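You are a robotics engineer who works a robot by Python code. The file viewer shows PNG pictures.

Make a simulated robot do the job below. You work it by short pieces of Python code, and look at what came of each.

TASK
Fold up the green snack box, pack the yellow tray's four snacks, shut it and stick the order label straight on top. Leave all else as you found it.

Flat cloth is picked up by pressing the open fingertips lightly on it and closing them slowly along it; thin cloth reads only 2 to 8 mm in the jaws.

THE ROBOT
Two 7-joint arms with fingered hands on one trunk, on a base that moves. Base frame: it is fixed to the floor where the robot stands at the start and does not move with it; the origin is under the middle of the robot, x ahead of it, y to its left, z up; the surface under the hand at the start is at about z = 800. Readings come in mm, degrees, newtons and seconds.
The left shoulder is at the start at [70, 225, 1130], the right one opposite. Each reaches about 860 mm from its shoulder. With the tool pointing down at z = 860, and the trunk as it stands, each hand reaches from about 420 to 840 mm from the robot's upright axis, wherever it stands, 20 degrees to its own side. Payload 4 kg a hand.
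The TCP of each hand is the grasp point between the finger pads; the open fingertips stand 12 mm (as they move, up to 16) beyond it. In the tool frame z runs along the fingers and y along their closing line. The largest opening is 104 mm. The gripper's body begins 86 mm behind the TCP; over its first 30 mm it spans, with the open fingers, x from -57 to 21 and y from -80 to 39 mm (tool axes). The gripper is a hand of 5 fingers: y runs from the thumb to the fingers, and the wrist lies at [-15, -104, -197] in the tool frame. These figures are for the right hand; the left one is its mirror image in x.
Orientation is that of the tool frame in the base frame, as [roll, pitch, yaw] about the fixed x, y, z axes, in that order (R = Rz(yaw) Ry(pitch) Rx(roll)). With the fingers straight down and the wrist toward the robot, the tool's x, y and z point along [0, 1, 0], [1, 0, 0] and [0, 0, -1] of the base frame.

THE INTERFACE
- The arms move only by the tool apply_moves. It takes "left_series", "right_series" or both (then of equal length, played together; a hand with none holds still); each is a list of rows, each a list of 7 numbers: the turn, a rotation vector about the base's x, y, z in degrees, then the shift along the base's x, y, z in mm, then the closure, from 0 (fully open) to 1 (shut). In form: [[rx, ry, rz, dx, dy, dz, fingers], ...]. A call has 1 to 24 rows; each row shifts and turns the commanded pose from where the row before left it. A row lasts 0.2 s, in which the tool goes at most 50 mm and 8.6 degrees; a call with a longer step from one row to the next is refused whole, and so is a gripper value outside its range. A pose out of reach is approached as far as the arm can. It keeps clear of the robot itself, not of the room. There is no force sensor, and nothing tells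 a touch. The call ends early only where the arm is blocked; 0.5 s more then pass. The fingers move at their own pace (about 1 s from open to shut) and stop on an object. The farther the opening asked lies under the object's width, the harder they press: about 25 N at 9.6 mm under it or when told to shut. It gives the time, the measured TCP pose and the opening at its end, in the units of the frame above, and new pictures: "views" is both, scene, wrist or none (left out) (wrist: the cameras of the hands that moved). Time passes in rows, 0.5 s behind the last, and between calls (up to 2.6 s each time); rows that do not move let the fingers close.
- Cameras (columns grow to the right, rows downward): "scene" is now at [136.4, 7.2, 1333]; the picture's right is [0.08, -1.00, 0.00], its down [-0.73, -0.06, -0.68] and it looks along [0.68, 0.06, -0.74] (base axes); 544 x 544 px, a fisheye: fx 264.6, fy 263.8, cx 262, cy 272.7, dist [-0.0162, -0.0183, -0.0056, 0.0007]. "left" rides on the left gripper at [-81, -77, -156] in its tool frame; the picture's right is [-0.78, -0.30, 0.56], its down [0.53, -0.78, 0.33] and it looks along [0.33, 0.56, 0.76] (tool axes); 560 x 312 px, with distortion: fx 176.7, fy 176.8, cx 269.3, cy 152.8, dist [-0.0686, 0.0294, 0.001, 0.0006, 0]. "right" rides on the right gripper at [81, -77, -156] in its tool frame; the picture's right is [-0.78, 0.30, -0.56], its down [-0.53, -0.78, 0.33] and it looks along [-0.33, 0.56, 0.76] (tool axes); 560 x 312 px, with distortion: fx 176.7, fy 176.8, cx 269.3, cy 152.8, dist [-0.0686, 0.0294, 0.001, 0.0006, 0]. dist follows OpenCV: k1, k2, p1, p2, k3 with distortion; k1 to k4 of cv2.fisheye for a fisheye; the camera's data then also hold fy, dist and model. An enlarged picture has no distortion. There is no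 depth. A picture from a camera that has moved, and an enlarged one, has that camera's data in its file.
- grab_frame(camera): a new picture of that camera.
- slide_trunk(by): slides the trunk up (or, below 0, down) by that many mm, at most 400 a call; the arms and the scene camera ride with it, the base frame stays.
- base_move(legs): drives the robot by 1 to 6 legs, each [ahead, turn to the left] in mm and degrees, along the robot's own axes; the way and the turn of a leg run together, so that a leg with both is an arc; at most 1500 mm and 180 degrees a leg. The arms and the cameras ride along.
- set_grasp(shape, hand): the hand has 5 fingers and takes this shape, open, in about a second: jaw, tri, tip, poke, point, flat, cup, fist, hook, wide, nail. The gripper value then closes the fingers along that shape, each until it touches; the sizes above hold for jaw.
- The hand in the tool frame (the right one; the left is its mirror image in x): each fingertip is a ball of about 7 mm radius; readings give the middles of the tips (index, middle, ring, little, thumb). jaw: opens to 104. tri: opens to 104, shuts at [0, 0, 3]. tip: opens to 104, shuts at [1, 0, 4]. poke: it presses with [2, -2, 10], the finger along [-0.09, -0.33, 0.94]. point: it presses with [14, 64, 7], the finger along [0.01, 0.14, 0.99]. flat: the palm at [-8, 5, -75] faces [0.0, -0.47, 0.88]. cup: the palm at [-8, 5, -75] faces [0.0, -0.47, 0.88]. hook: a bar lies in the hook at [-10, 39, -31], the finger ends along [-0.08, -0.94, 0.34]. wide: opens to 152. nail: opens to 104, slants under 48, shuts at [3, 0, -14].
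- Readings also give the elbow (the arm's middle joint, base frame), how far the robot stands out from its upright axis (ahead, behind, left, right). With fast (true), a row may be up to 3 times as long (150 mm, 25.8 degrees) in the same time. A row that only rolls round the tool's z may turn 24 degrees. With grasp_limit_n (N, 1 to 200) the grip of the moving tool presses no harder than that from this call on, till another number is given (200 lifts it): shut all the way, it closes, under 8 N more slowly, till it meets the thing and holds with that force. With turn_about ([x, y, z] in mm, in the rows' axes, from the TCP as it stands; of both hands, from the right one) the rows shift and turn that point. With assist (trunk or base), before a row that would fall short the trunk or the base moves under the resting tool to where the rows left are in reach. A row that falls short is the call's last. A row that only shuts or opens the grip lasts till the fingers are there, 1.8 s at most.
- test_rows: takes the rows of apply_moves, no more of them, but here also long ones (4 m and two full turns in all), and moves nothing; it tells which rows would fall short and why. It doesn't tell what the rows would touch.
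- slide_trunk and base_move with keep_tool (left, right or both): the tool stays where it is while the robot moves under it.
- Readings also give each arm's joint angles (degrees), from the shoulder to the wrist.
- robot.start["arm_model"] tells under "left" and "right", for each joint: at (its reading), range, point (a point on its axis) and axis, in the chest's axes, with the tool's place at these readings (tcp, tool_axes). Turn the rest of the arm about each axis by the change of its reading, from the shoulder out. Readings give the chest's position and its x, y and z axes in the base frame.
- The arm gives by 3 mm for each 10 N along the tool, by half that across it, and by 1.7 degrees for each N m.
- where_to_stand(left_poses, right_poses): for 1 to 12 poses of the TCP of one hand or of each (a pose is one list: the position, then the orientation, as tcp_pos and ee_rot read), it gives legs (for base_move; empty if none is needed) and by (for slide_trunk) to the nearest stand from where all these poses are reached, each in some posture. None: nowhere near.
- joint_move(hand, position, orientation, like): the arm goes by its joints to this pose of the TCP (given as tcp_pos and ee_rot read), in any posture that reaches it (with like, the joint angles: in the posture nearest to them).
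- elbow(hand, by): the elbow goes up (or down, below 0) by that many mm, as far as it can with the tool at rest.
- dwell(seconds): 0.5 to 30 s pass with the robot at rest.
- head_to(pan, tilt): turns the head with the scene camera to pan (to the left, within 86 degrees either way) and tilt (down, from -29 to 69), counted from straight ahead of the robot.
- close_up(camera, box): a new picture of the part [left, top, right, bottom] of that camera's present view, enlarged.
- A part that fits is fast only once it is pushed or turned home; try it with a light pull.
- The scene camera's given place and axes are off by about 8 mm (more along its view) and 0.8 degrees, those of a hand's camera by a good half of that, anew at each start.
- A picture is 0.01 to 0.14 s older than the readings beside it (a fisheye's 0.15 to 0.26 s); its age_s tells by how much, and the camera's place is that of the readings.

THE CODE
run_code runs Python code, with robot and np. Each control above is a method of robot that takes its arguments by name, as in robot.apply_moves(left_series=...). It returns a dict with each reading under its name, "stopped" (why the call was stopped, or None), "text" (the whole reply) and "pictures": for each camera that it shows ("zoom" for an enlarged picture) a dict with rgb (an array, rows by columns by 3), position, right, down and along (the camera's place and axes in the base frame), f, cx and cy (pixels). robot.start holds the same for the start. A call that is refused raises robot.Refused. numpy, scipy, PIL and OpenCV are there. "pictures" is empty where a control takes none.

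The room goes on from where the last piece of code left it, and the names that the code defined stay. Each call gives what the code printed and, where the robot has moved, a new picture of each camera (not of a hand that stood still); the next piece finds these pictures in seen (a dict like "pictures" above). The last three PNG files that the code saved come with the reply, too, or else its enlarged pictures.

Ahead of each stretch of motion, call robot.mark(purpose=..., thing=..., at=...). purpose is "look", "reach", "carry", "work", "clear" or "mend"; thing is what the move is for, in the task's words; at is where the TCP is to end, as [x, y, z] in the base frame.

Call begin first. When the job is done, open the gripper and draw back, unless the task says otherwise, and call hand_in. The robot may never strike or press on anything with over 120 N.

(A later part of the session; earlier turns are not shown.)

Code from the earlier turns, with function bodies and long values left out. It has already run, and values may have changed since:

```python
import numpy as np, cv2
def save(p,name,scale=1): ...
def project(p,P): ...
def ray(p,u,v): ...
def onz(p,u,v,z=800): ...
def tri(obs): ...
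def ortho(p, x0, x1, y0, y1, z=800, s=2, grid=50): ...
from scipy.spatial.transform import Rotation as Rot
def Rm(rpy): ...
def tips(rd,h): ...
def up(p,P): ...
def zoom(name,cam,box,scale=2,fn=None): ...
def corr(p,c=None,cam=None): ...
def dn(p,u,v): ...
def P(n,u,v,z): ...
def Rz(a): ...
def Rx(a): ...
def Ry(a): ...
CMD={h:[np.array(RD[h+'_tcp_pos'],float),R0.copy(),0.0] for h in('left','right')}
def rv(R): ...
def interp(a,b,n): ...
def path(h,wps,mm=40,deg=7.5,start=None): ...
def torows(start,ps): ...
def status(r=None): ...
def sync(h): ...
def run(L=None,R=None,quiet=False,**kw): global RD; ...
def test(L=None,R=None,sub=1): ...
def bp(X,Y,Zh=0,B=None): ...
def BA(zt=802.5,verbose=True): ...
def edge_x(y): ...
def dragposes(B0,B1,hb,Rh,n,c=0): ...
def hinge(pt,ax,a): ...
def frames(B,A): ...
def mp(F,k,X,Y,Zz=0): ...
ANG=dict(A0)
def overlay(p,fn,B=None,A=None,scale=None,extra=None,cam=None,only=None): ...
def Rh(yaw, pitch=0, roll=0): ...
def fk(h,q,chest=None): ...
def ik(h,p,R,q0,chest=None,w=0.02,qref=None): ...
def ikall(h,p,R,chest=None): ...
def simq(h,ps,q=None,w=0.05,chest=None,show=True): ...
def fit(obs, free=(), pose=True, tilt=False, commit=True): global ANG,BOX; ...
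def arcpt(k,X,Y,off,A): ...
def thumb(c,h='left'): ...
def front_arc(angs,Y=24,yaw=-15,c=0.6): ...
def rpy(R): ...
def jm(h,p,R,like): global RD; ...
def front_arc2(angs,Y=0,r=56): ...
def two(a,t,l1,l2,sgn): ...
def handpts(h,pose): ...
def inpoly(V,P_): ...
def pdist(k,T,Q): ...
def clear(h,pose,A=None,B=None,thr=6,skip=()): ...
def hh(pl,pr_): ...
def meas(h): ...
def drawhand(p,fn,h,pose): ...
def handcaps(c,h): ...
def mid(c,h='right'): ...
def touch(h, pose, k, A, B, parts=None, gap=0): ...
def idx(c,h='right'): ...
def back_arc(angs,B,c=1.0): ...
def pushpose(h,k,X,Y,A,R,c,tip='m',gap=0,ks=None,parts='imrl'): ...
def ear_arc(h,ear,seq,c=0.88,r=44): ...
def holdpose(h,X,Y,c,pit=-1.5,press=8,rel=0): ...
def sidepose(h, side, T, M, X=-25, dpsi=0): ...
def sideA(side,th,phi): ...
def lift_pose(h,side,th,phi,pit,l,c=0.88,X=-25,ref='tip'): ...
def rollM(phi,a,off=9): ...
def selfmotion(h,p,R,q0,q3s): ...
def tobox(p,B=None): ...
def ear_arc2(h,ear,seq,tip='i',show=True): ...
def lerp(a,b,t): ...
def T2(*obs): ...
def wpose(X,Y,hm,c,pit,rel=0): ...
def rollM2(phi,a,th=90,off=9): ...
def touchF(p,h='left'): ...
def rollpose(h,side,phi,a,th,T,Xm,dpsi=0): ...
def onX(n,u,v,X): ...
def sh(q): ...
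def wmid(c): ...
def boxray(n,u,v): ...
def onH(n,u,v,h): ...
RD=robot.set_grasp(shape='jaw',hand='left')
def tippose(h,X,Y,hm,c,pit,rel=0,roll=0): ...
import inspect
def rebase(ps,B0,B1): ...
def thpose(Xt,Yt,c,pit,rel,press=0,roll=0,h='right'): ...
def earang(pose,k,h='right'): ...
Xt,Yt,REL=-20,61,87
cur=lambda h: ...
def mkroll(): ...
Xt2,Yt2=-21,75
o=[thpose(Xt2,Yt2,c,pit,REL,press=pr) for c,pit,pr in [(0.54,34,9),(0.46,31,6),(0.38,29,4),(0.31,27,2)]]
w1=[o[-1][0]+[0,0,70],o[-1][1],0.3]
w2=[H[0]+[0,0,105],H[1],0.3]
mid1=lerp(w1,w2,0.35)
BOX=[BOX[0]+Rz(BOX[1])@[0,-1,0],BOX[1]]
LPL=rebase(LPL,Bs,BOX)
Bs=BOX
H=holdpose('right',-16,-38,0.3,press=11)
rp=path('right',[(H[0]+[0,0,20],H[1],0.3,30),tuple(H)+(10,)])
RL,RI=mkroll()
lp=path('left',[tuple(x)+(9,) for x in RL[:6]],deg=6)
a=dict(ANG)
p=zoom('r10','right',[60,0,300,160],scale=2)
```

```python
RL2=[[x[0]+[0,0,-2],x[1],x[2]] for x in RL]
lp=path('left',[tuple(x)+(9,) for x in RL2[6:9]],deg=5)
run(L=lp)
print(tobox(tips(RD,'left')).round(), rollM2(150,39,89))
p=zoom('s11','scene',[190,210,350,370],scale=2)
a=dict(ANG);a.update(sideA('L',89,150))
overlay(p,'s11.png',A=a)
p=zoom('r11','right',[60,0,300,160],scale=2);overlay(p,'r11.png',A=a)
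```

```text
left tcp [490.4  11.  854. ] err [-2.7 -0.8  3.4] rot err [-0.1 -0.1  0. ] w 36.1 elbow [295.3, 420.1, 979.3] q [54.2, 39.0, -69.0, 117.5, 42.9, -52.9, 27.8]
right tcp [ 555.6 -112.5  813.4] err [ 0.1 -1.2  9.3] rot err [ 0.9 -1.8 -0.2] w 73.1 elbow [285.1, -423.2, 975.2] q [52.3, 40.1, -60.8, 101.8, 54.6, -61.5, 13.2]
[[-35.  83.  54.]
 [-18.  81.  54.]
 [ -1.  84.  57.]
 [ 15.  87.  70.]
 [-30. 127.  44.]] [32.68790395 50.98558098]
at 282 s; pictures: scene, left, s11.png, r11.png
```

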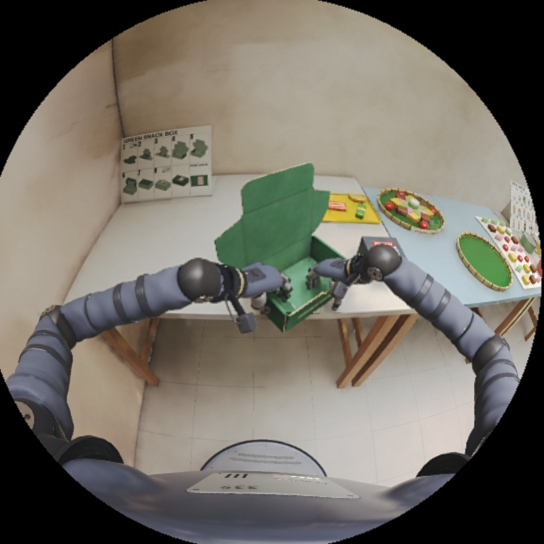

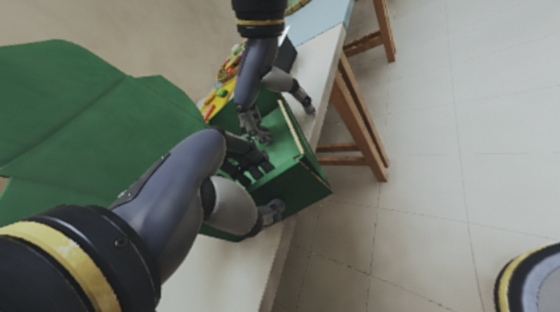

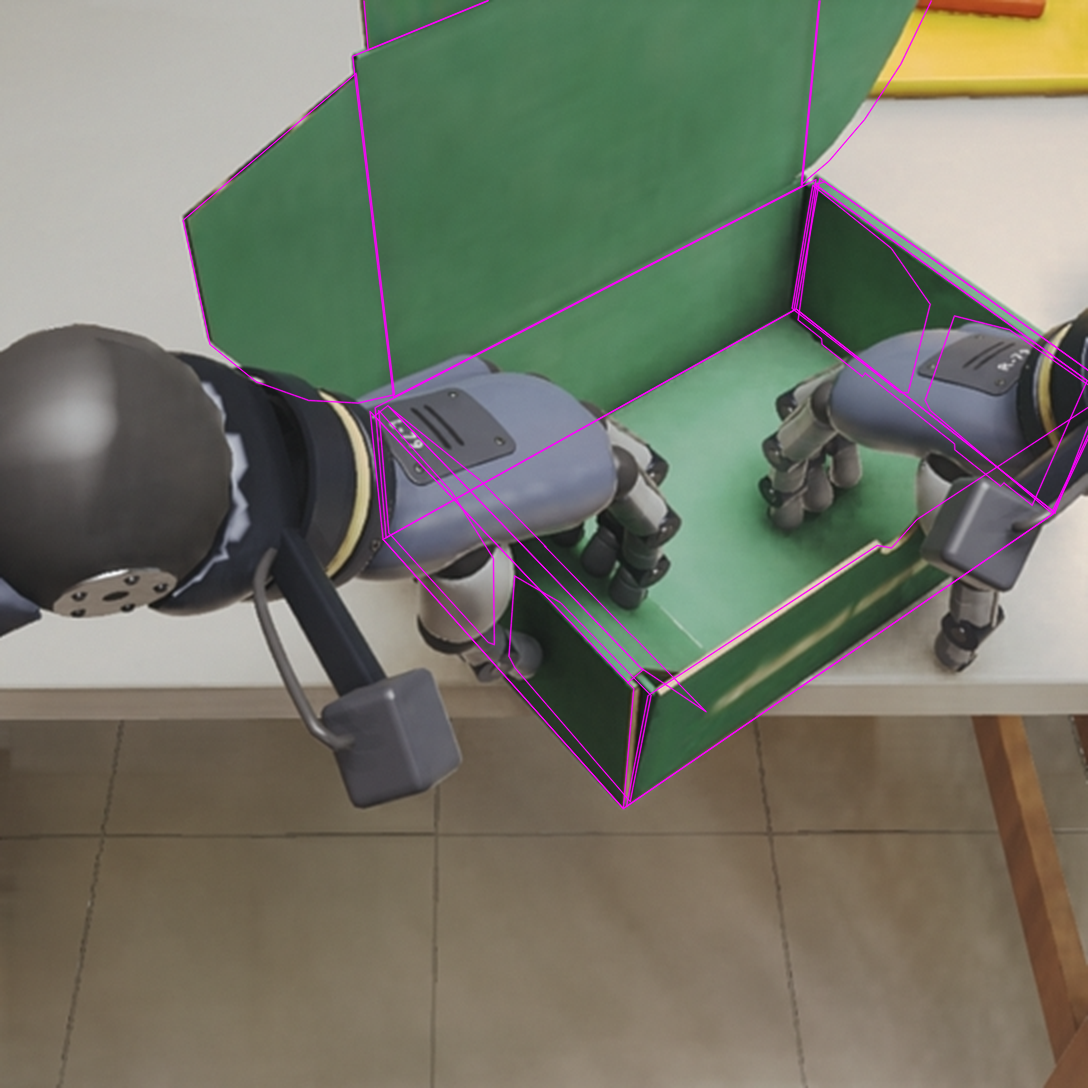

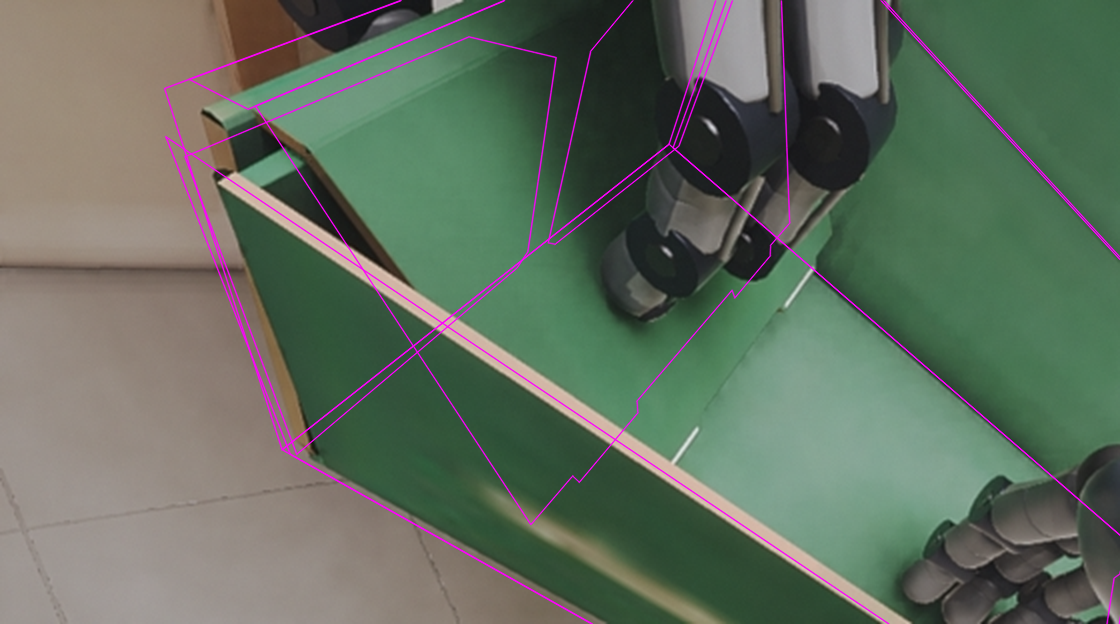

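```python
RL2=[[x[0]+[0,0,-1.5],x[1],x[2]] for x in RL]
RL2[-1][2]=0.96
lp=path('left',[tuple(x)+(6,) for x in RL2[9:]],deg=4)
run(L=lp+[lp[-1]])
print(tobox(tips(RD,'left')).round())
p=zoom('s12','scene',[190,210,350,370],scale=2)
a=dict(ANG);a.update(sideA('L',90,180))
overlay(p,'s12.png',A=a)
p=zoom('r12','right',[70,0,250,120],scale=2,fn='r12.png')
```

```text
left tcp [487.2  16.3 845.7] err [-1.  -1.1  2.8] rot err [ 0.2 -0.4  0. ] w 25.0 elbow [317.8, 396.5, 997.8] q [60.6, 34.9, -72.5, 113.2, 51.2, -63.4, 26.4]
right tcp [ 555.7 -112.3  813.6] err [ 0.2 -1.   9.5] rot err [ 1.  -1.8 -0.1] w 73.1 elbow [284.8, -425.7, 977.7] q [52.2, 40.1, -60.8, 101.8, 54.6, -61.3, 13.1]
[[-34.  93.  40.]
 [-16.  93.  39.]
 [ -1.  93.  43.]
 [ 15.  97.  56.]
 [-29. 125.  42.]]
at 284 s; pictures: scene, left, s12.png, r12.png
```

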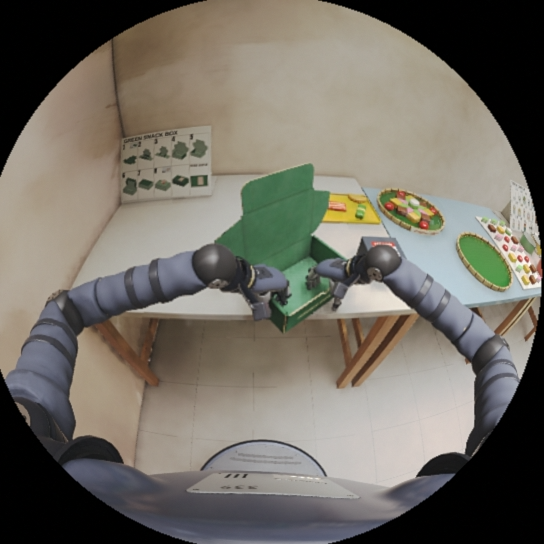

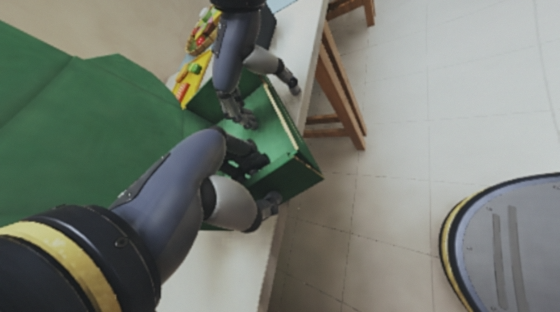

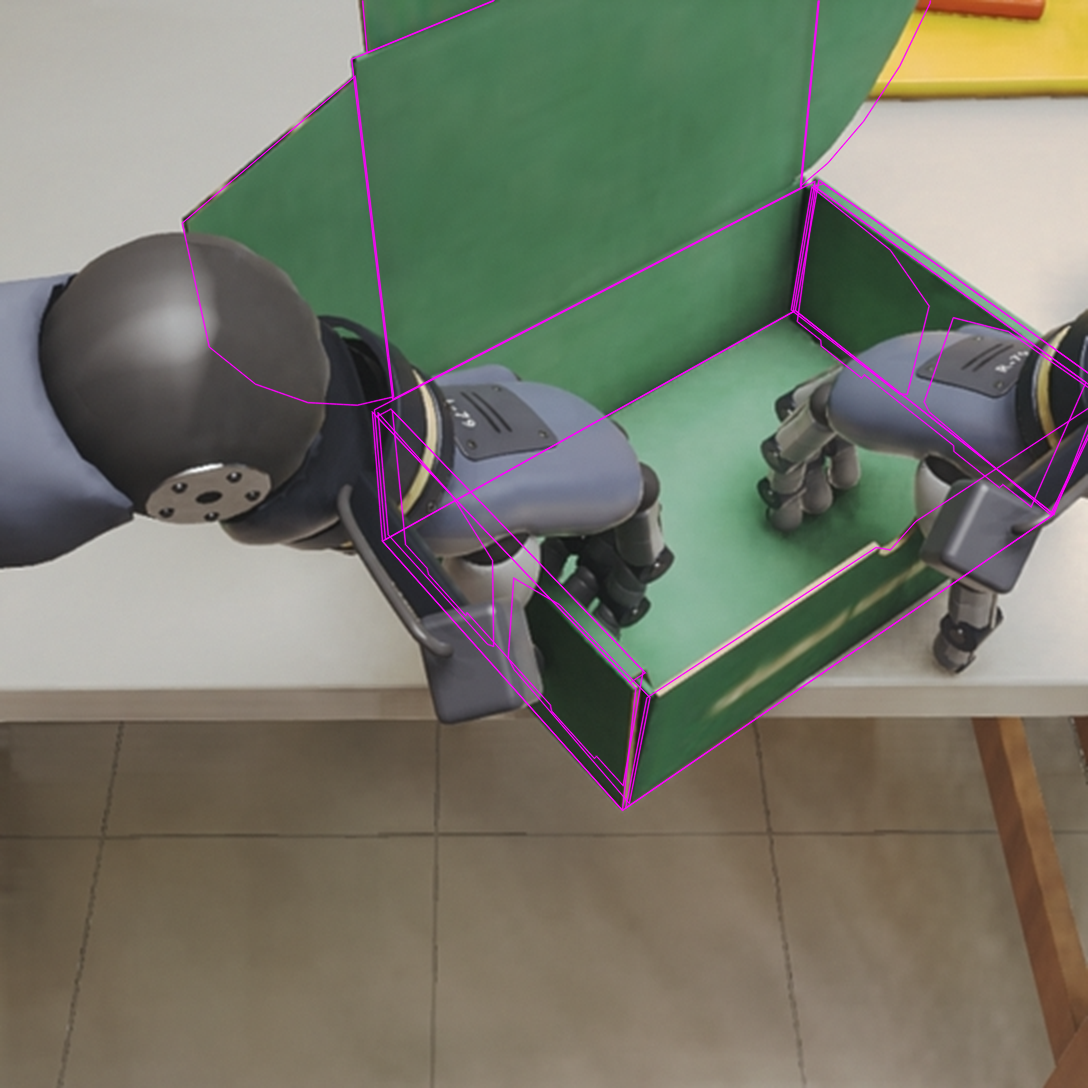

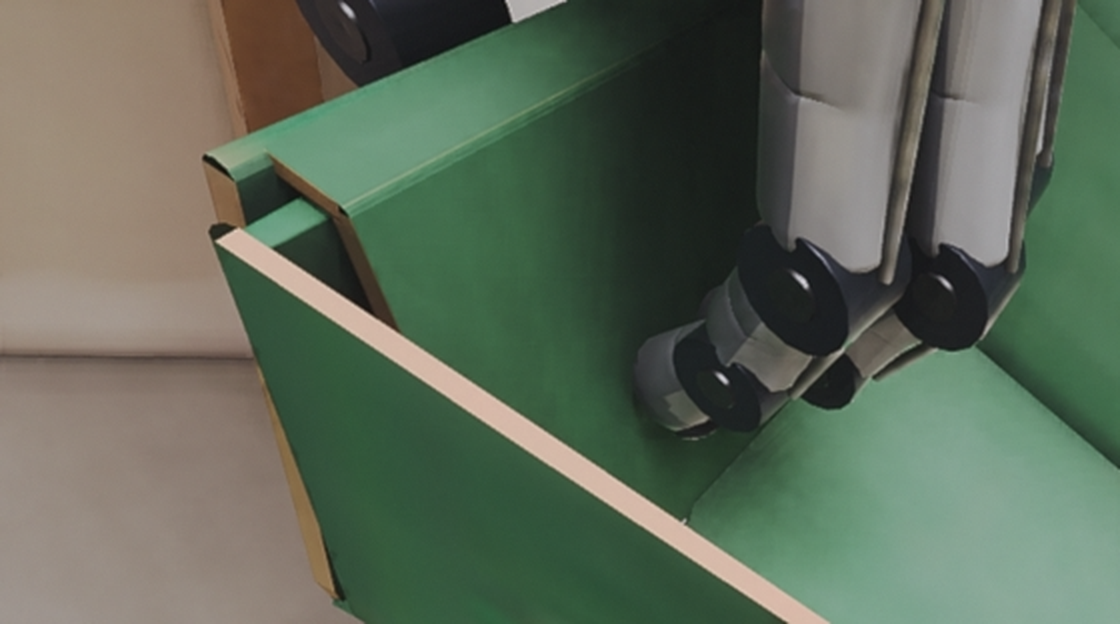

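```python
c0=CMD['left']
x=[c0[0]+[0,0,3]+Rz(BOX[1])@[0,1.5,0],c0[1],1.0]
run(L=[x,x])
print(tobox(tips(RD,'left')).round())
p=zoom('r13','right',[70,0,250,120],scale=2,fn='r13.png')
p=zoom('l13','left',[220,120,340,220],scale=2,fn='l13.png')
```

```text
left tcp [487.1  17.9 846.9] err [-0.1 -0.7  1. ] rot err [0.2 0.  0.1] w 21.1 elbow [317.3, 397.7, 998.5] q [60.8, 35.0, -72.3, 113.3, 51.7, -63.7, 26.3]
right tcp [ 556.8 -111.2  814.5] err [ 1.3  0.1 10.4] rot err [ 1.  -1.8  0. ] w 73.7 elbow [284.8, -425.7, 977.7] q [52.2, 40.1, -60.8, 101.8, 54.7, -61.3, 13.0]
[[-32.  96.  41.]
 [-15.  95.  41.]
 [  0.  96.  44.]
 [ 15. 100.  57.]
 [-28. 125.  43.]]
at 285 s; pictures: scene, left, r13.png, l13.png
```

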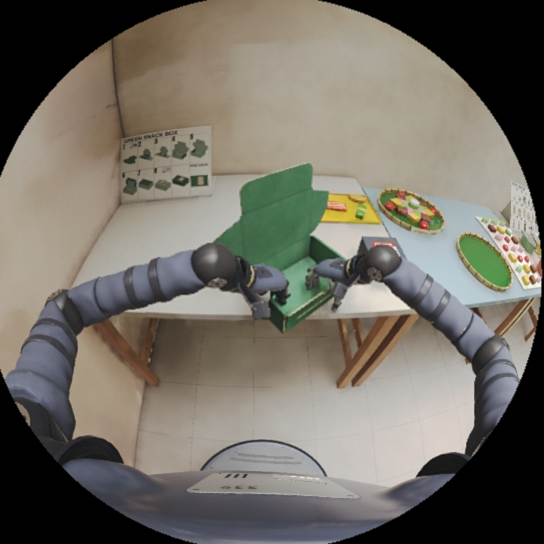

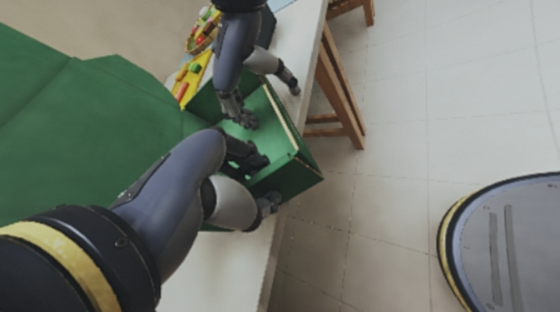

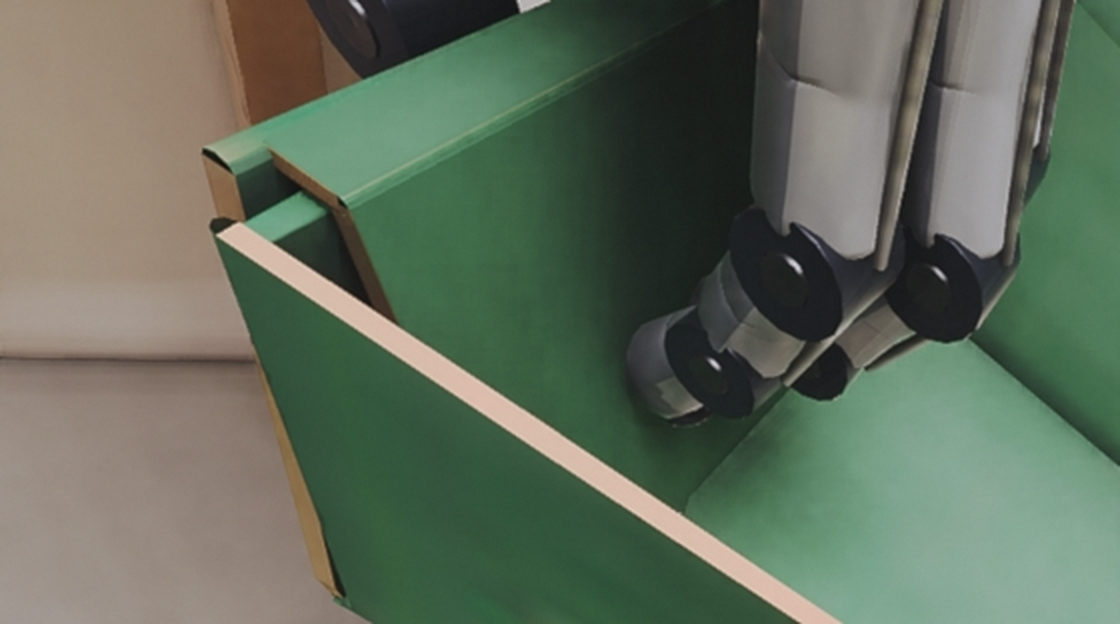

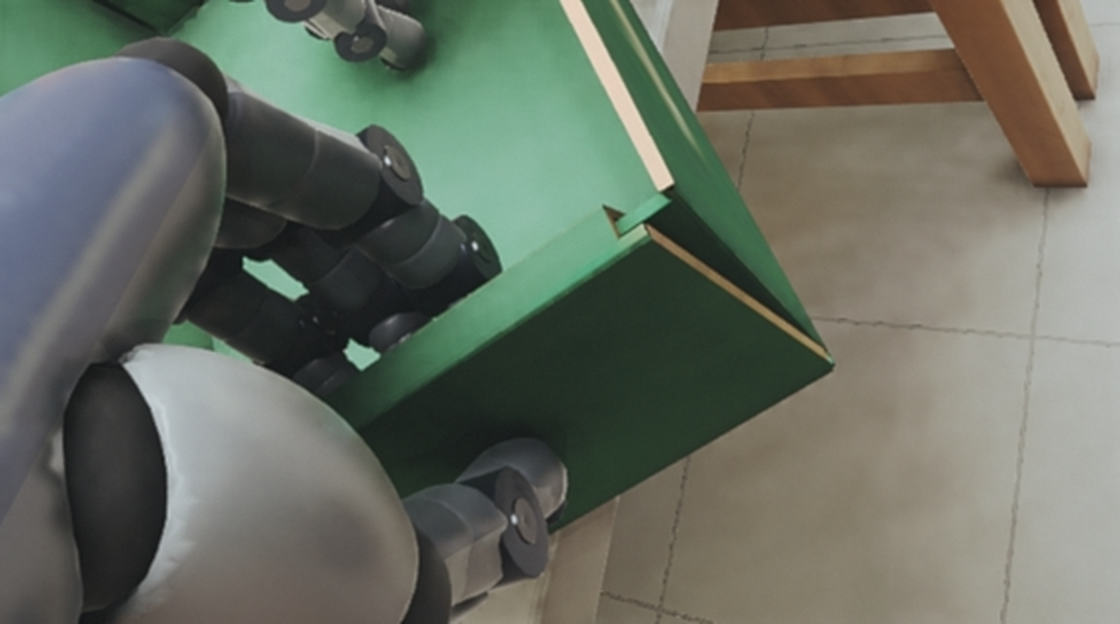

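```python
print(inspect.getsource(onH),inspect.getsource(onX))
print('slot',onH('r9',522,236,0).round(1),onH('r9',534,246,0).round(1),onH('r9',575,190,0).round(1),onH('r9',586,199,0).round(1),onH('r9',417,330,0).round(1),onH('r9',430,341,0).round(1))
print('foot',onH('r13',690,497,0).round(1),onH('r13',735,442,0).round(1),onH('r13',775,395,0).round(1))
print('foot12',onH('r12',698,497,0).round(1),onH('r12',740,452,0).round(1),onH('r12',775,415,0).round(1))
for uv in [(204,151),(272,148),(345,203),(395,322)]: print(uv,onX('r13',*uv,-75).round(1))
print(RD['text'])
p=zoom('r13b','right',[165,50,215,95],scale=2,fn='r13b.png')
```

```text
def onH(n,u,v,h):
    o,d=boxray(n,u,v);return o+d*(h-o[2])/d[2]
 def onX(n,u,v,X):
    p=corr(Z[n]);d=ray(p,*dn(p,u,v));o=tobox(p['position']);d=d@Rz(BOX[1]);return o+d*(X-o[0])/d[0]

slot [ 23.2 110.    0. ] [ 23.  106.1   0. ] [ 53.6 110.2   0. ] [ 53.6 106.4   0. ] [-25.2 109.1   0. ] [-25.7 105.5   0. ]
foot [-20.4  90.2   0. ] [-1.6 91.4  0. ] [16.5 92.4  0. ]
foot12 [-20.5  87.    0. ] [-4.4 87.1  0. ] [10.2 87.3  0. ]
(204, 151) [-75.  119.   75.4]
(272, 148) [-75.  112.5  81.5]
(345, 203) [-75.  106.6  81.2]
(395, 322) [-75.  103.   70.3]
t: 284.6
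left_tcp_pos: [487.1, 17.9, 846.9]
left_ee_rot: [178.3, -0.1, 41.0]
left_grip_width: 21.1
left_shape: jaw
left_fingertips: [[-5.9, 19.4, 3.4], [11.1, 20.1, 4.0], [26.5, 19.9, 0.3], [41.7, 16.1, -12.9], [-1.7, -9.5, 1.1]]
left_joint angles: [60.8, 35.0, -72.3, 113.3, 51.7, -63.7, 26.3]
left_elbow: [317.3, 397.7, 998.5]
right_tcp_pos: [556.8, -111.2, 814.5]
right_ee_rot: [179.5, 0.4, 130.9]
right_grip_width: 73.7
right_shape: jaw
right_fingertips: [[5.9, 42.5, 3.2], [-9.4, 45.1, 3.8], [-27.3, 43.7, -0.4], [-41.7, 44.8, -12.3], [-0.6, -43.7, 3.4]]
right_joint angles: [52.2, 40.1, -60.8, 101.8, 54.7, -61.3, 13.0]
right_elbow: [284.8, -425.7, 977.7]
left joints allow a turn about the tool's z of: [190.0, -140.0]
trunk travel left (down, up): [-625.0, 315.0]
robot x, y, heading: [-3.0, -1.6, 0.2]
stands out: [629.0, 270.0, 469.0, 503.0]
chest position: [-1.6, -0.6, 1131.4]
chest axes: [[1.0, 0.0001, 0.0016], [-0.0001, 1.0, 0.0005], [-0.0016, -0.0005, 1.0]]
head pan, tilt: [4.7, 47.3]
at 285 s; pictures: r13b.png
```

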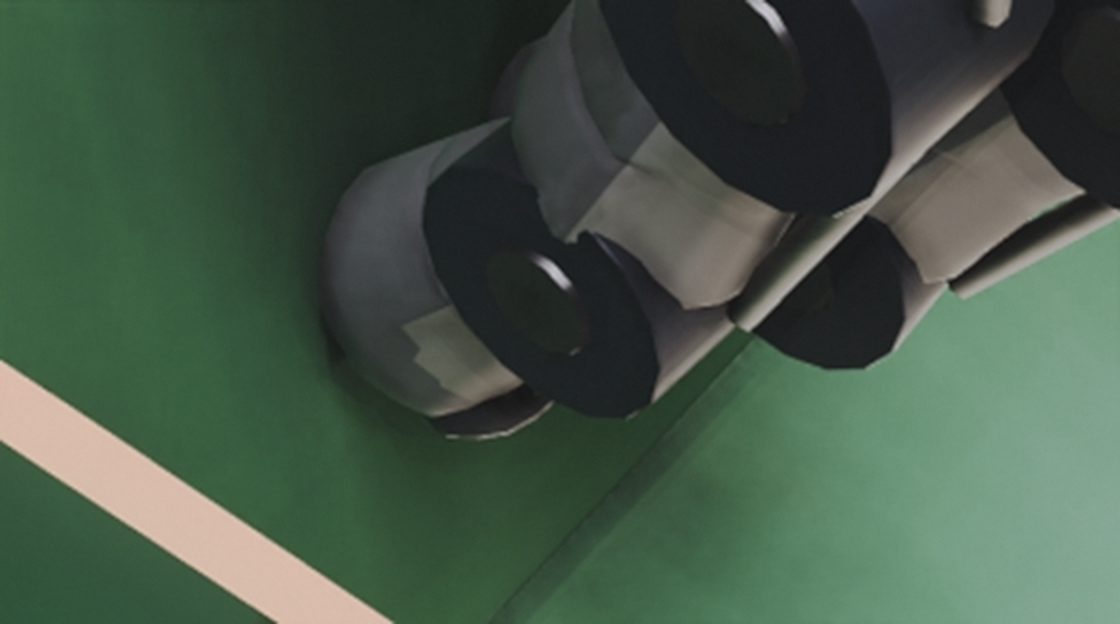

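```python
c0=CMD['left'];ax=Rz(BOX[1])@[1,0,0]
def about(pose,pt,axis,deg,d=(0,0,0),c=None):
    Rr=Rot.from_rotvec(np.radians(deg)*np.array(axis,float)).as_matrix()
    return [pt+Rr@(pose[0]-pt)+np.array(d,float),Rr@pose[1],pose[2] if c is None else c]
pt=bp(-28,118,43)
xs=[about(c0,pt,ax,-8*t,Rz(BOX[1])@[0,3*t,2*t]) for t in (0.33,0.66,1)]
print(np.round(rpy(c0[1])),np.round(rpy(xs[-1][1])),tobox(xs[-1][0]+xs[-1][1]@[11,20,4]).round(1),tobox(c0[0]+c0[1]@[11,20,4]).round(1))
run(L=xs)
print(tobox(tips(RD,'left')).round(),RD['left_fingertips'])
p=zoom('r14','right',[70,0,250,120],scale=2,fn='r14.png')
```

```text
[178.   0.  41.] [170.   0.  41.] [-15.   98.5  44.7] [-15.   95.7  39.6]
left tcp [484.5  21.6 845.3] err [-0.8  0.8 -2.9] rot err [0.4 0.2 0. ] w 13.4 elbow [294.3, 418.6, 985.9] q [56.0, 39.5, -70.8, 117.5, 45.8, -55.7, 27.3]
right tcp [ 555.7 -108.6  814. ] err [0.2 2.7 9.9] rot err [ 1.2 -1.6  0.2] w 73.9 elbow [284.3, -423.1, 975.8] q [52.2, 40.0, -60.8, 101.8, 54.9, -61.2, 12.8]
[[-32. 106.  41.]
 [-15. 106.  41.]
 [  2. 104.  46.]
 [ 17. 106.  57.]
 [-27. 124.  42.]] [[-6.4, 13.9, 3.5], [11.3, 13.5, 3.8], [28.2, 16.0, -0.6], [42.8, 16.6, -11.9], [-0.5, -4.5, -0.2]]
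at 286 s; pictures: scene, left, r14.png
```

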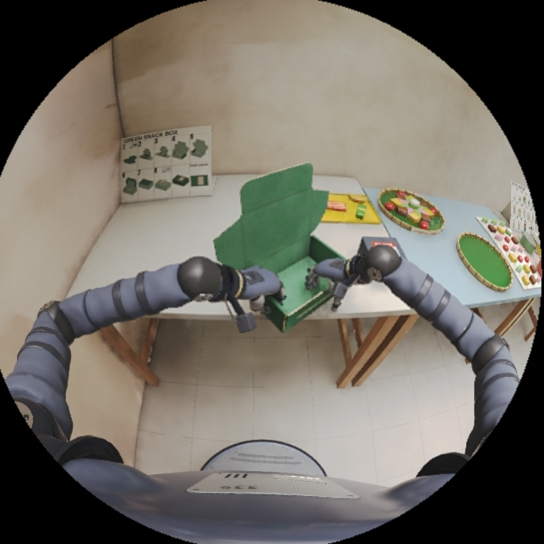

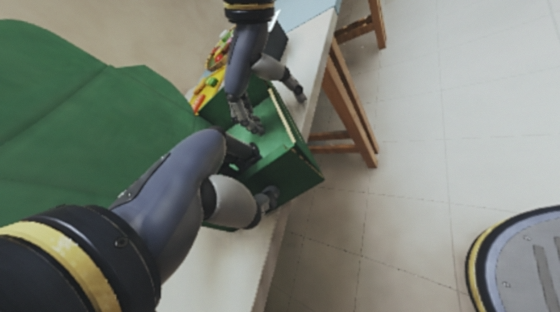

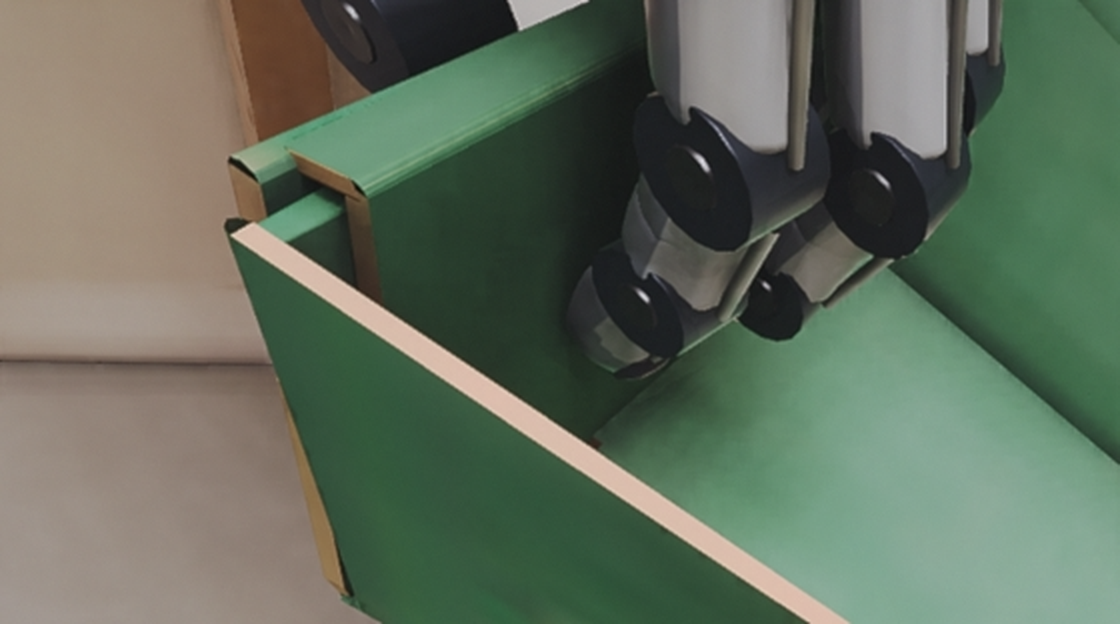

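```python
ANG.update(SL=90,TL=76,IL=104)
c0=CMD['left'];B0=BOX
hb=tobox(c0[0]+[0,0,-2.0]);Rrel=Rz(-BOX[1])@c0[1]
B1=[np.array([720.,95.,803.]),4.75]
n=16
ts=(1-np.cos(np.linspace(0,np.pi,n+1)[1:]))/2*0.6+np.linspace(0,1,n+1)[1:]*0.4
p0=bp(*hb,B=B0);p1=bp(*hb,B=B1)
DL=[[p0+(p1-p0)*t,Rz(B0[1]+(B1[1]-B0[1])*t)@Rrel,1.0] for t in ts]
BB=[[x[0]-Rz(B0[1]+(B1[1]-B0[1])*t)@hb,B0[1]+(B1[1]-B0[1])*t] for x,t in zip(DL,ts)]
BOX=B1
PR=tippose('right',-68,111,112,0.1,22)
PRd=tippose('right',-68,111,80,0.1,22)
print('hh',hh(DL[-1],PR),hh(DL[-1],PRd),clear('right',PRd,thr=6))
BOX=B0
cr=CMD['right']
upr=path('right',[(cr[0]+[0,0,112],cr[1],0.25,30)])
mv=interp(upr[-1],PR,n)
for i in range(n):
    print(i,BB[i][0].round(),round(BB[i][1]),hh(DL[i],mv[i]),clear('right',mv[i],B=BB[i],thr=10))
q=simq('left',DL,show=False);print(q[-1].round(),fk('left',q[-1])[2][3].round())
q=simq('right',upr+mv+[PRd],show=False);print(q[-1].round(),fk('right',q[-1])[2][3].round())
```

```text
hh palm-m2 14 i1-r3 18 eFL:m3(in)-1,i3(out)6 | SL:m3(in)-0,i3(out)2 | TL:m3(in)-7,i3(out)2 | IL:m3(in)-7
0 [587. -48. 803.] 40 m1-i3 83 
1 [594. -43. 803.] 38 m1-i3 73 
2 [602. -36. 803.] 36 r1-i3 63 
3 [611. -27. 803.] 34 r1-i3 51 
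4 [621. -18. 803.] 32 r1-i3 41 
5 [632.  -7. 803.] 29 r1-i3 31 
6 [643.   4. 803.] 26 m1-i3 21 
7 [655.  17. 803.] 23 m1-i3 11 
8 [666.  29. 803.] 20 m1-i3 5 
9 [677.  41. 803.] 17 i1-i3 3 
10 [687.  53. 803.] 14 i1-i3 -3 
11 [696.  64. 803.] 12 i1-i3 -2 
12 [704.  74. 803.] 9 i1-i3 4 
13 [711.  83. 803.] 7 i1-i3 10 
14 [716.  90. 803.] 6 i1-m2 13 
15 [720.  95. 803.] 5 palm-m2 14 
[ 76.  18. -59.  15. 108. -86. -94.] [ 382.  309. 1064.]
[ 61. -15. -77.  70.  -1. -80.  75.] [ 345. -122.  980.]
at 286 s; pictures: none, as the robot has not moved
```

```python
def planmove(B1,rel=0,n=16):
    global BOX
    ts=(1-np.cos(np.linspace(0,np.pi,n+1)[1:]))/2*0.6+np.linspace(0,1,n+1)[1:]*0.4
    p0=bp(*hb,B=B0);p1=bp(*hb,B=B1)
    DL=[[p0+(p1-p0)*t,Rz(B0[1]+(B1[1]-B0[1])*t)@Rrel,1.0] for t in ts]
    BB=[[x[0]-Rz(B0[1]+(B1[1]-B0[1])*t)@hb,B0[1]+(B1[1]-B0[1])*t] for x,t in zip(DL,ts)]
    BOX=B1
    PR=tippose('right',-76,85,122,0.1,22,rel);PRd=tippose('right',-68,111,80,0.1,22,rel)
    s=hh(DL[-1],PRd),clear('right',PRd,thr=6)
    BOX=B0
    return DL,BB,PR,PRd,s
for xy in [(690,85),(675,80)]:
  for rel in [0,20,35]:
    DL,BB,PR,PRd,s=planmove([np.array([xy[0],xy[1],803.]),4.75],rel)
    mv=interp(upr[-1],PR,16)
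    ql=simq('left',DL,show=False)[-1];qr=simq('right',upr+mv+[PRd],show=False)[-1]
    print(xy,rel,ql.round(),qr.round(),fk('right',qr)[2][3].round(),s,min(int(hh(a,b).split()[1]) for a,b in zip(DL,mv)))
```

```text
(690, 85) 0 [ 69.  29. -60.  44. 109. -80. -80.] [ 59. -12. -78.  78.  -2. -86.  76.] [ 344. -136.  968.] ('i1-r3 18', 'eFL:m3(in)-1,i3(out)6 | SL:m3(in)-0,i3(out)2 | TL:m3(in)-7,i3(out)2 | IL:m3(in)-7') 16
(690, 85) 20 [ 69.  29. -60.  44. 109. -80. -80.] [ 55.  -1. -73.  89.   5. -69.  58.] [ 344. -203.  947.] ('i1-r3 12', 'eFL:m3(in)-1,i3(out)5 | SL:m3(in)-0,i3(out)1 | TL:m3(in)-7,i3(out)1 | IL:m3(in)-7') 19
(690, 85) 35 [ 69.  29. -60.  44. 109. -80. -80.] [ 54.   6. -68.  91.  18. -56.  39.] [ 340. -239.  941.] ('i1-r3 8', 'F:i3(in)3 | eFL:m3(in)-1,i3(out)3 | SL:i3(out)-1,m3(in)-0 | TL:m3(in)-7,i3(out)-0 | IL:m3(in)-7') 21
(675, 80) 0 [ 67.  33. -60.  52. 110. -77. -77.] [ 58. -11. -79.  82.  -2. -89.  77.] [ 343. -143.  963.] ('i1-r3 18', 'eFL:m3(in)-1,i3(out)6 | SL:m3(in)-0,i3(out)2 | TL:m3(in)-7,i3(out)2 | IL:m3(in)-7') 16
(675, 80) 20 [ 67.  33. -60.  52. 110. -77. -77.] [ 54.   1. -74.  93.   4. -72.  59.] [ 341. -209.  942.] ('i1-r3 12', 'eFL:m3(in)-1,i3(out)5 | SL:m3(in)-0,i3(out)1 | TL:m3(in)-7,i3(out)1 | IL:m3(in)-7') 19
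(675, 80) 35 [ 67.  33. -60.  52. 110. -77. -77.] [ 53.   7. -68.  95.  17. -58.  41.] [ 337. -247.  936.] ('i1-r3 8', 'F:i3(in)3 | eFL:m3(in)-1,i3(out)3 | SL:i3(out)-1,m3(in)-0 | TL:m3(in)-7,i3(out)-0 | IL:m3(in)-7') 21
at 286 s; pictures: none, as the robot has not moved
```

```python
B1=[np.array([690.,85.,803.]),4.75]
DL,BB,PR,PRd,s=planmove(B1,10)
mv=interp(upr[-1],PR,16)
l0=[bp(*hb,B=B0),c0[1],1.0]
robot.mark(purpose='carry',thing='green snack box',at=[float(v) for v in DL[-1][0]])
run(L=[l0]*len(upr)+DL,R=upr+mv)
BOX=B1
p=zoom('s15','scene',[190,170,350,330],scale=2);overlay(p,'s15.png')
p=zoom('r15','right',[180,60,380,220],scale=2);overlay(p,'r15.png')
```

```text
left tcp [654.2 201.4 848.1] err [-0.   0.1  1.9] rot err [-0.1 -0.   0. ] w 9.8 elbow [348.7, 378.0, 1035.2] q [69.2, 30.0, -60.6, 44.5, 110.5, -79.1, -80.2]
right tcp [556.2 160.7 910.3] err [ 1.4 -0.3  1.9] rot err [-0.1  0.2  0. ] w 93.8 elbow [362.0, -197.1, 979.0] q [61.7, -1.6, -74.7, 93.5, 6.4, -83.8, 67.2]
at 290 s; pictures: scene, right, left, s15.png, r15.png
```

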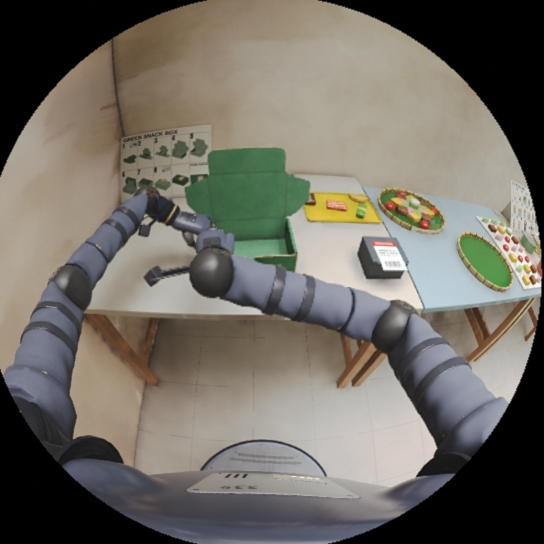

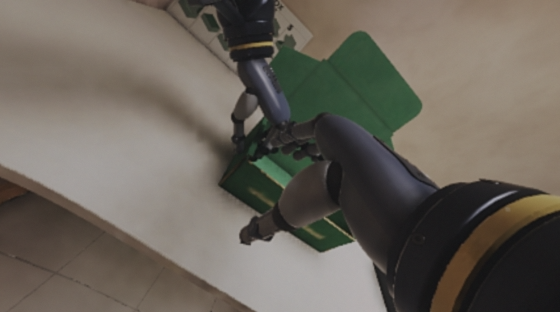

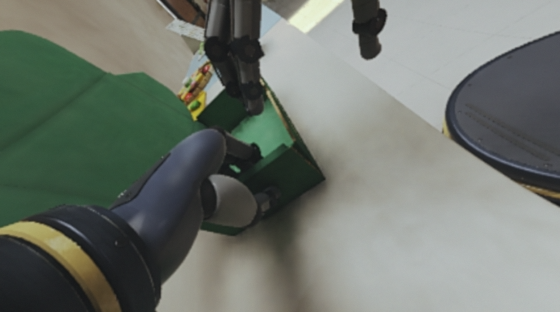

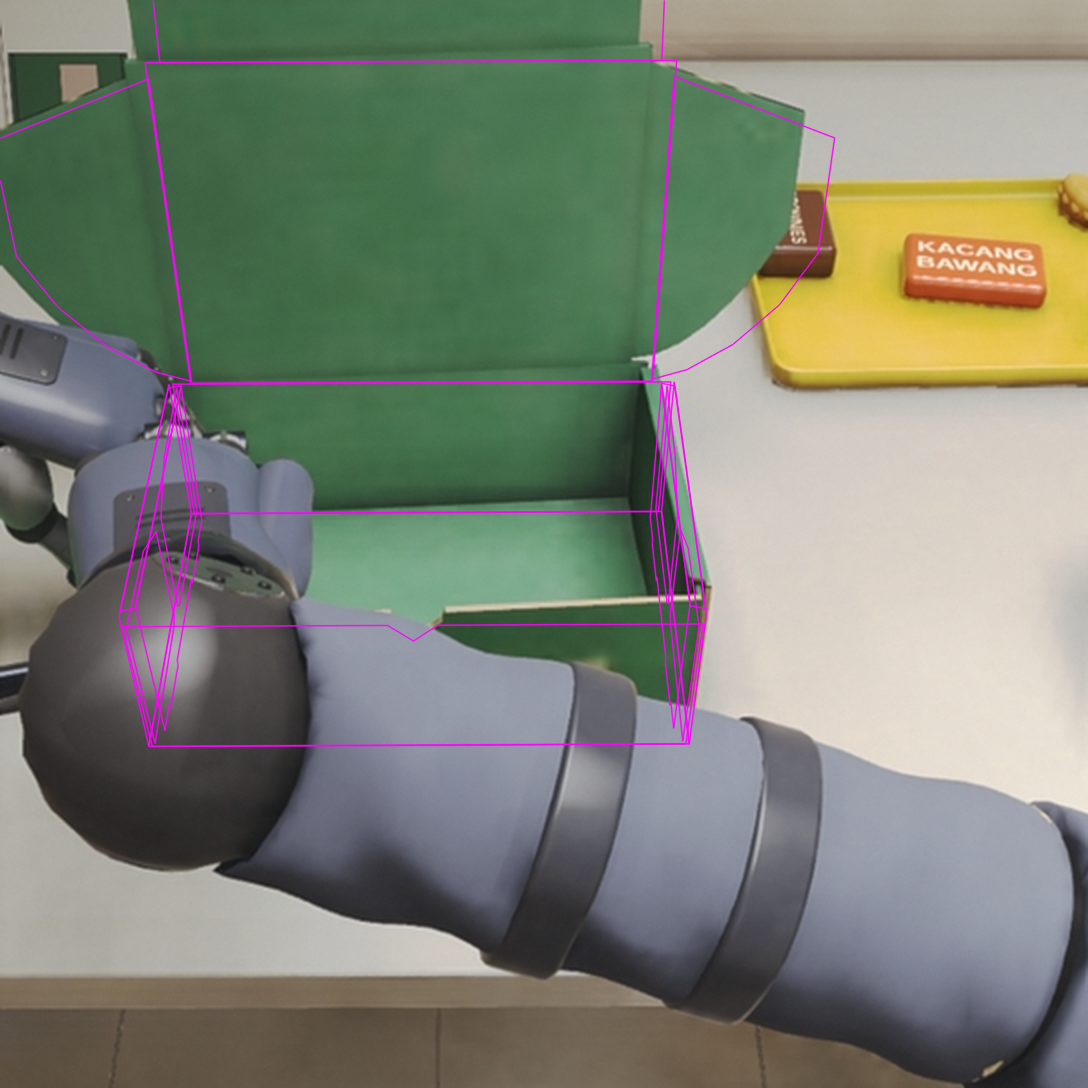

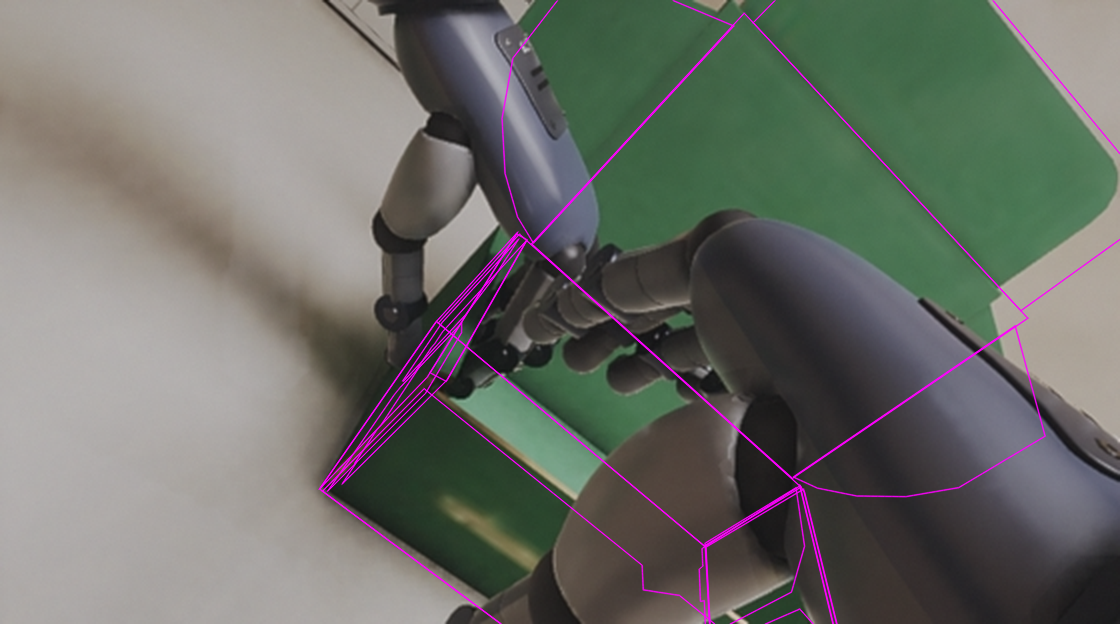

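```python
p=zoom('l15','left',[220,120,340,220],scale=2,fn='l15.png')
p=zoom('r15b','right',[215,100,315,200],scale=2,fn='r15b.png')
obs=[('s15',709,587,'SR',-78,-195.5),('s15',702,597,'F',-154.3,-116),('s15',443,610,'F',-154.3,-10),('s15',650,362,'B',155.5,-116),('s15',628,498,'base',76.5,-109.5),('s15',804,112,'dR',272,-176),('s15',651,44,'lid',304.5,-107.5),('s15',128,60,'lid',304.5,107.5),('r15',325,487,'base',-78,117.5),('r15',999,287,'lid',304.5,-107.5)]
B,A=fit(obs,free=['F','lid'],commit=False)
```

```text
box [697.7  88.7 803. ] [8.3] {'F': np.float64(87.0), 'lid': np.float64(-6.1)} res [1.2 0.6 0.3 0.4 1.9 0.4 2.3 2.1 1.3 2.9]
at 290 s; pictures: l15.png, r15b.png
```

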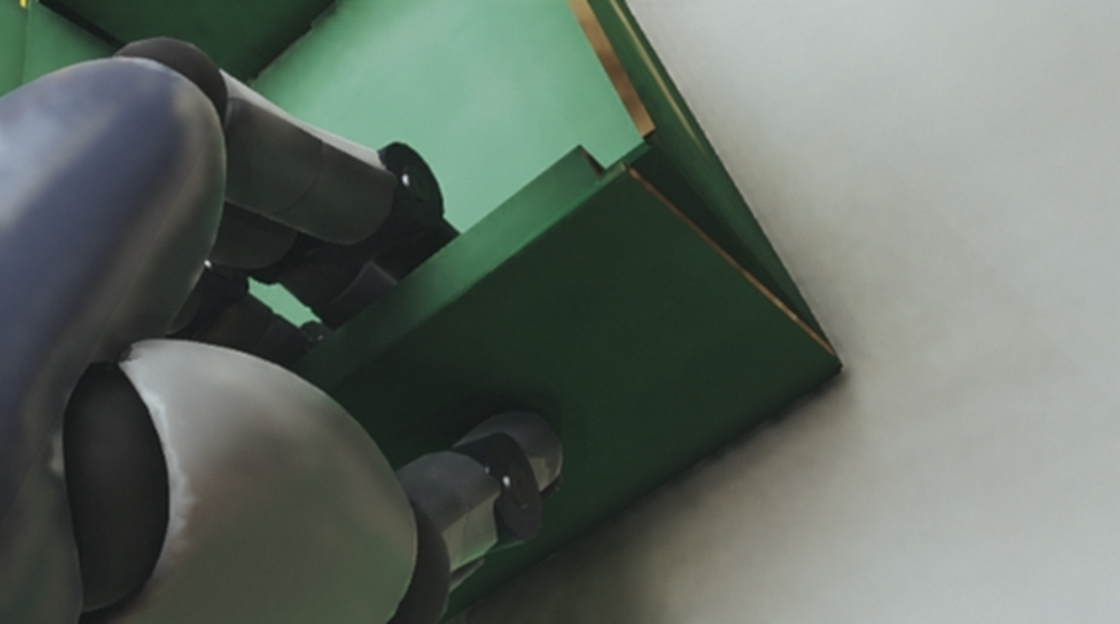

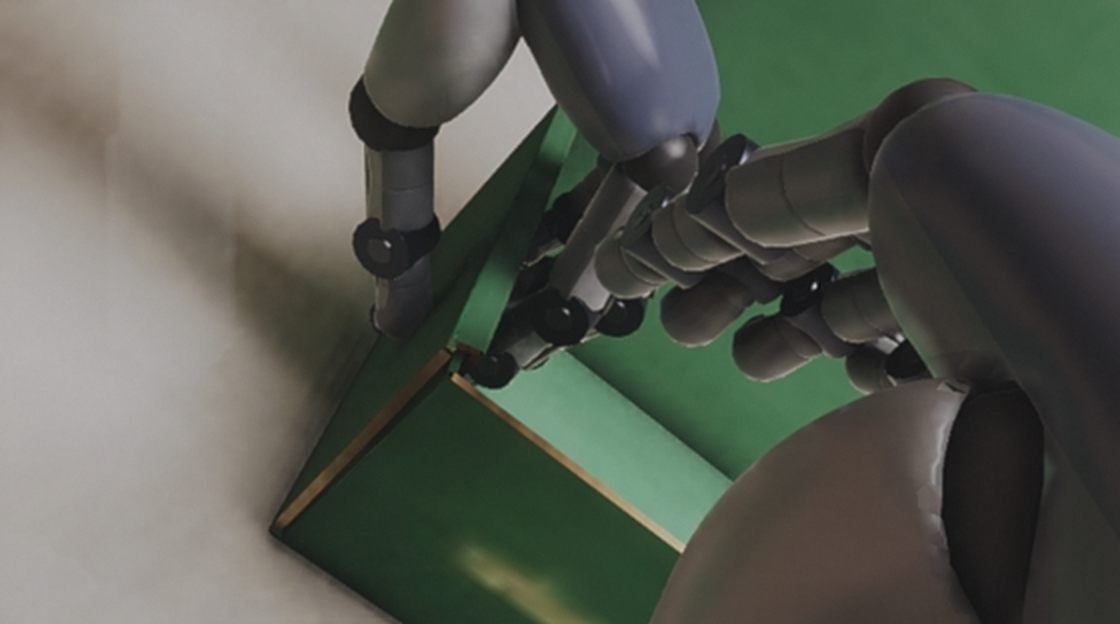

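```python
BOX=B;ANG=A
def t2b(*o):
    r=T2(*o);r0=r[0] if isinstance(r,tuple) else r
    return tobox(r0).round(1),r
print('outer top corner',t2b(('l15',628,166),('r15b',447,351)))
print('strip inner',t2b(('l15',581,147),('r15b',484,352)))
print('strip outer',t2b(('l15',603,174),('r15b',456,343)))
print('bottom',t2b(('l15',841,368),('r15b',273,530)))
print('front top',t2b(('l15',645,138),('r15b',453,377)))
print(tobox(tips(RD,'left')).round(),tobox(tips(RD,'right')).round())
```

```text
outer top corner (array([-79.9, 118.3,  80.4]), (array([601.69789643, 194.28893992, 883.37435067]), [0.3, 0.3]))
strip inner (array([-75.4, 111.6,  82.6]), (array([607.06088747, 188.27521711, 885.62178416]), [0.0, 0.0]))
strip outer (array([-76.4, 117.4,  81. ]), (array([605.28479494, 193.88833653, 884.02666551]), [0.3, 0.3]))
bottom (array([-78.8, 118.1,   3.5]), (array([602.79331366, 194.28485975, 806.4975548 ]), [0.3, 0.3]))
front top (array([-83.4, 114.2,  78.6]), (array([598.76326189, 189.67879183, 881.55943268]), [0.3, 0.3]))
[[-36. 105.  43.]
 [-17. 103.  44.]
 [ -0. 104.  48.]
 [ 14. 104.  60.]
 [-29. 123.  43.]] [[ -80.  103.  124.]
 [ -77.   86.  124.]
 [ -76.   70.  126.]
 [ -82.   54.  143.]
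 [-180.   86.   84.]]
at 290 s; pictures: none, as the robot has not moved
```

```python
Pa=tippose('right',-66,112,100,0.1,22,6);Pb=tippose('right',-66,112,88,0.1,22,6);Pc=tippose('right',-66,112,64,0.1,22,6)
cl=[np.array(RD['left_tcp_pos']),Rm(RD['left_ee_rot']),0.9]
print(hh(cl,Pa),hh(cl,tippose('right',-66,112,86,0.1,22,6)))
robot.mark(purpose='work',thing='top of the left inner wall, to seat its tabs',at=[float(v) for v in Pb[0]])
c=CMD['left']
run(L=[[c[0]+[0,0,-2],c[1],1.0]],grasp_limit_n=11,quiet=True)
rp=path('right',[tuple(Pa)+(14,),tuple(Pb)+(8,),tuple(Pc)+(5,)])
run(R=rp)
print(tobox(tips(RD,'left')).round(),tobox(tips(RD,'right')).round(1))
p=zoom('l16','left',[220,120,340,220],scale=2,fn='l16.png')
p=zoom('r16','right',[225,90,325,190],scale=2,fn='r16.png')
```

```text
i1-r3 11 i1-r3 12
left tcp [652.9 200.7 847.4] err [-1.3 -0.6  3.2] rot err [ 0.2 -0.3  0.1] w 10.8 elbow [349.5, 376.2, 1038.4] q [69.9, 30.1, -63.0, 43.9, 112.2, -78.2, -80.9]
right tcp [562.5 188.2 865.1] err [-1.4  0.1 14.7] rot err [ 0.8 -2.6  0.1] w 95.7 elbow [371.2, -179.4, 998.7] q [66.6, -4.6, -88.4, 84.5, 6.2, -76.7, 81.4]
[[-35. 105.  43.]
 [-18. 103.  44.]
 [ -3. 103.  47.]
 [ 13. 103.  59.]
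 [-27. 123.  41.]] [[ -70.4  129.1   81.3]
 [ -63.   113.3   85.1]
 [ -67.3   95.3   83.7]
 [ -74.3   79.4  100.1]
 [-168.3  112.7   35.9]]
at 294 s; pictures: scene, right, l16.png, r16.png
```

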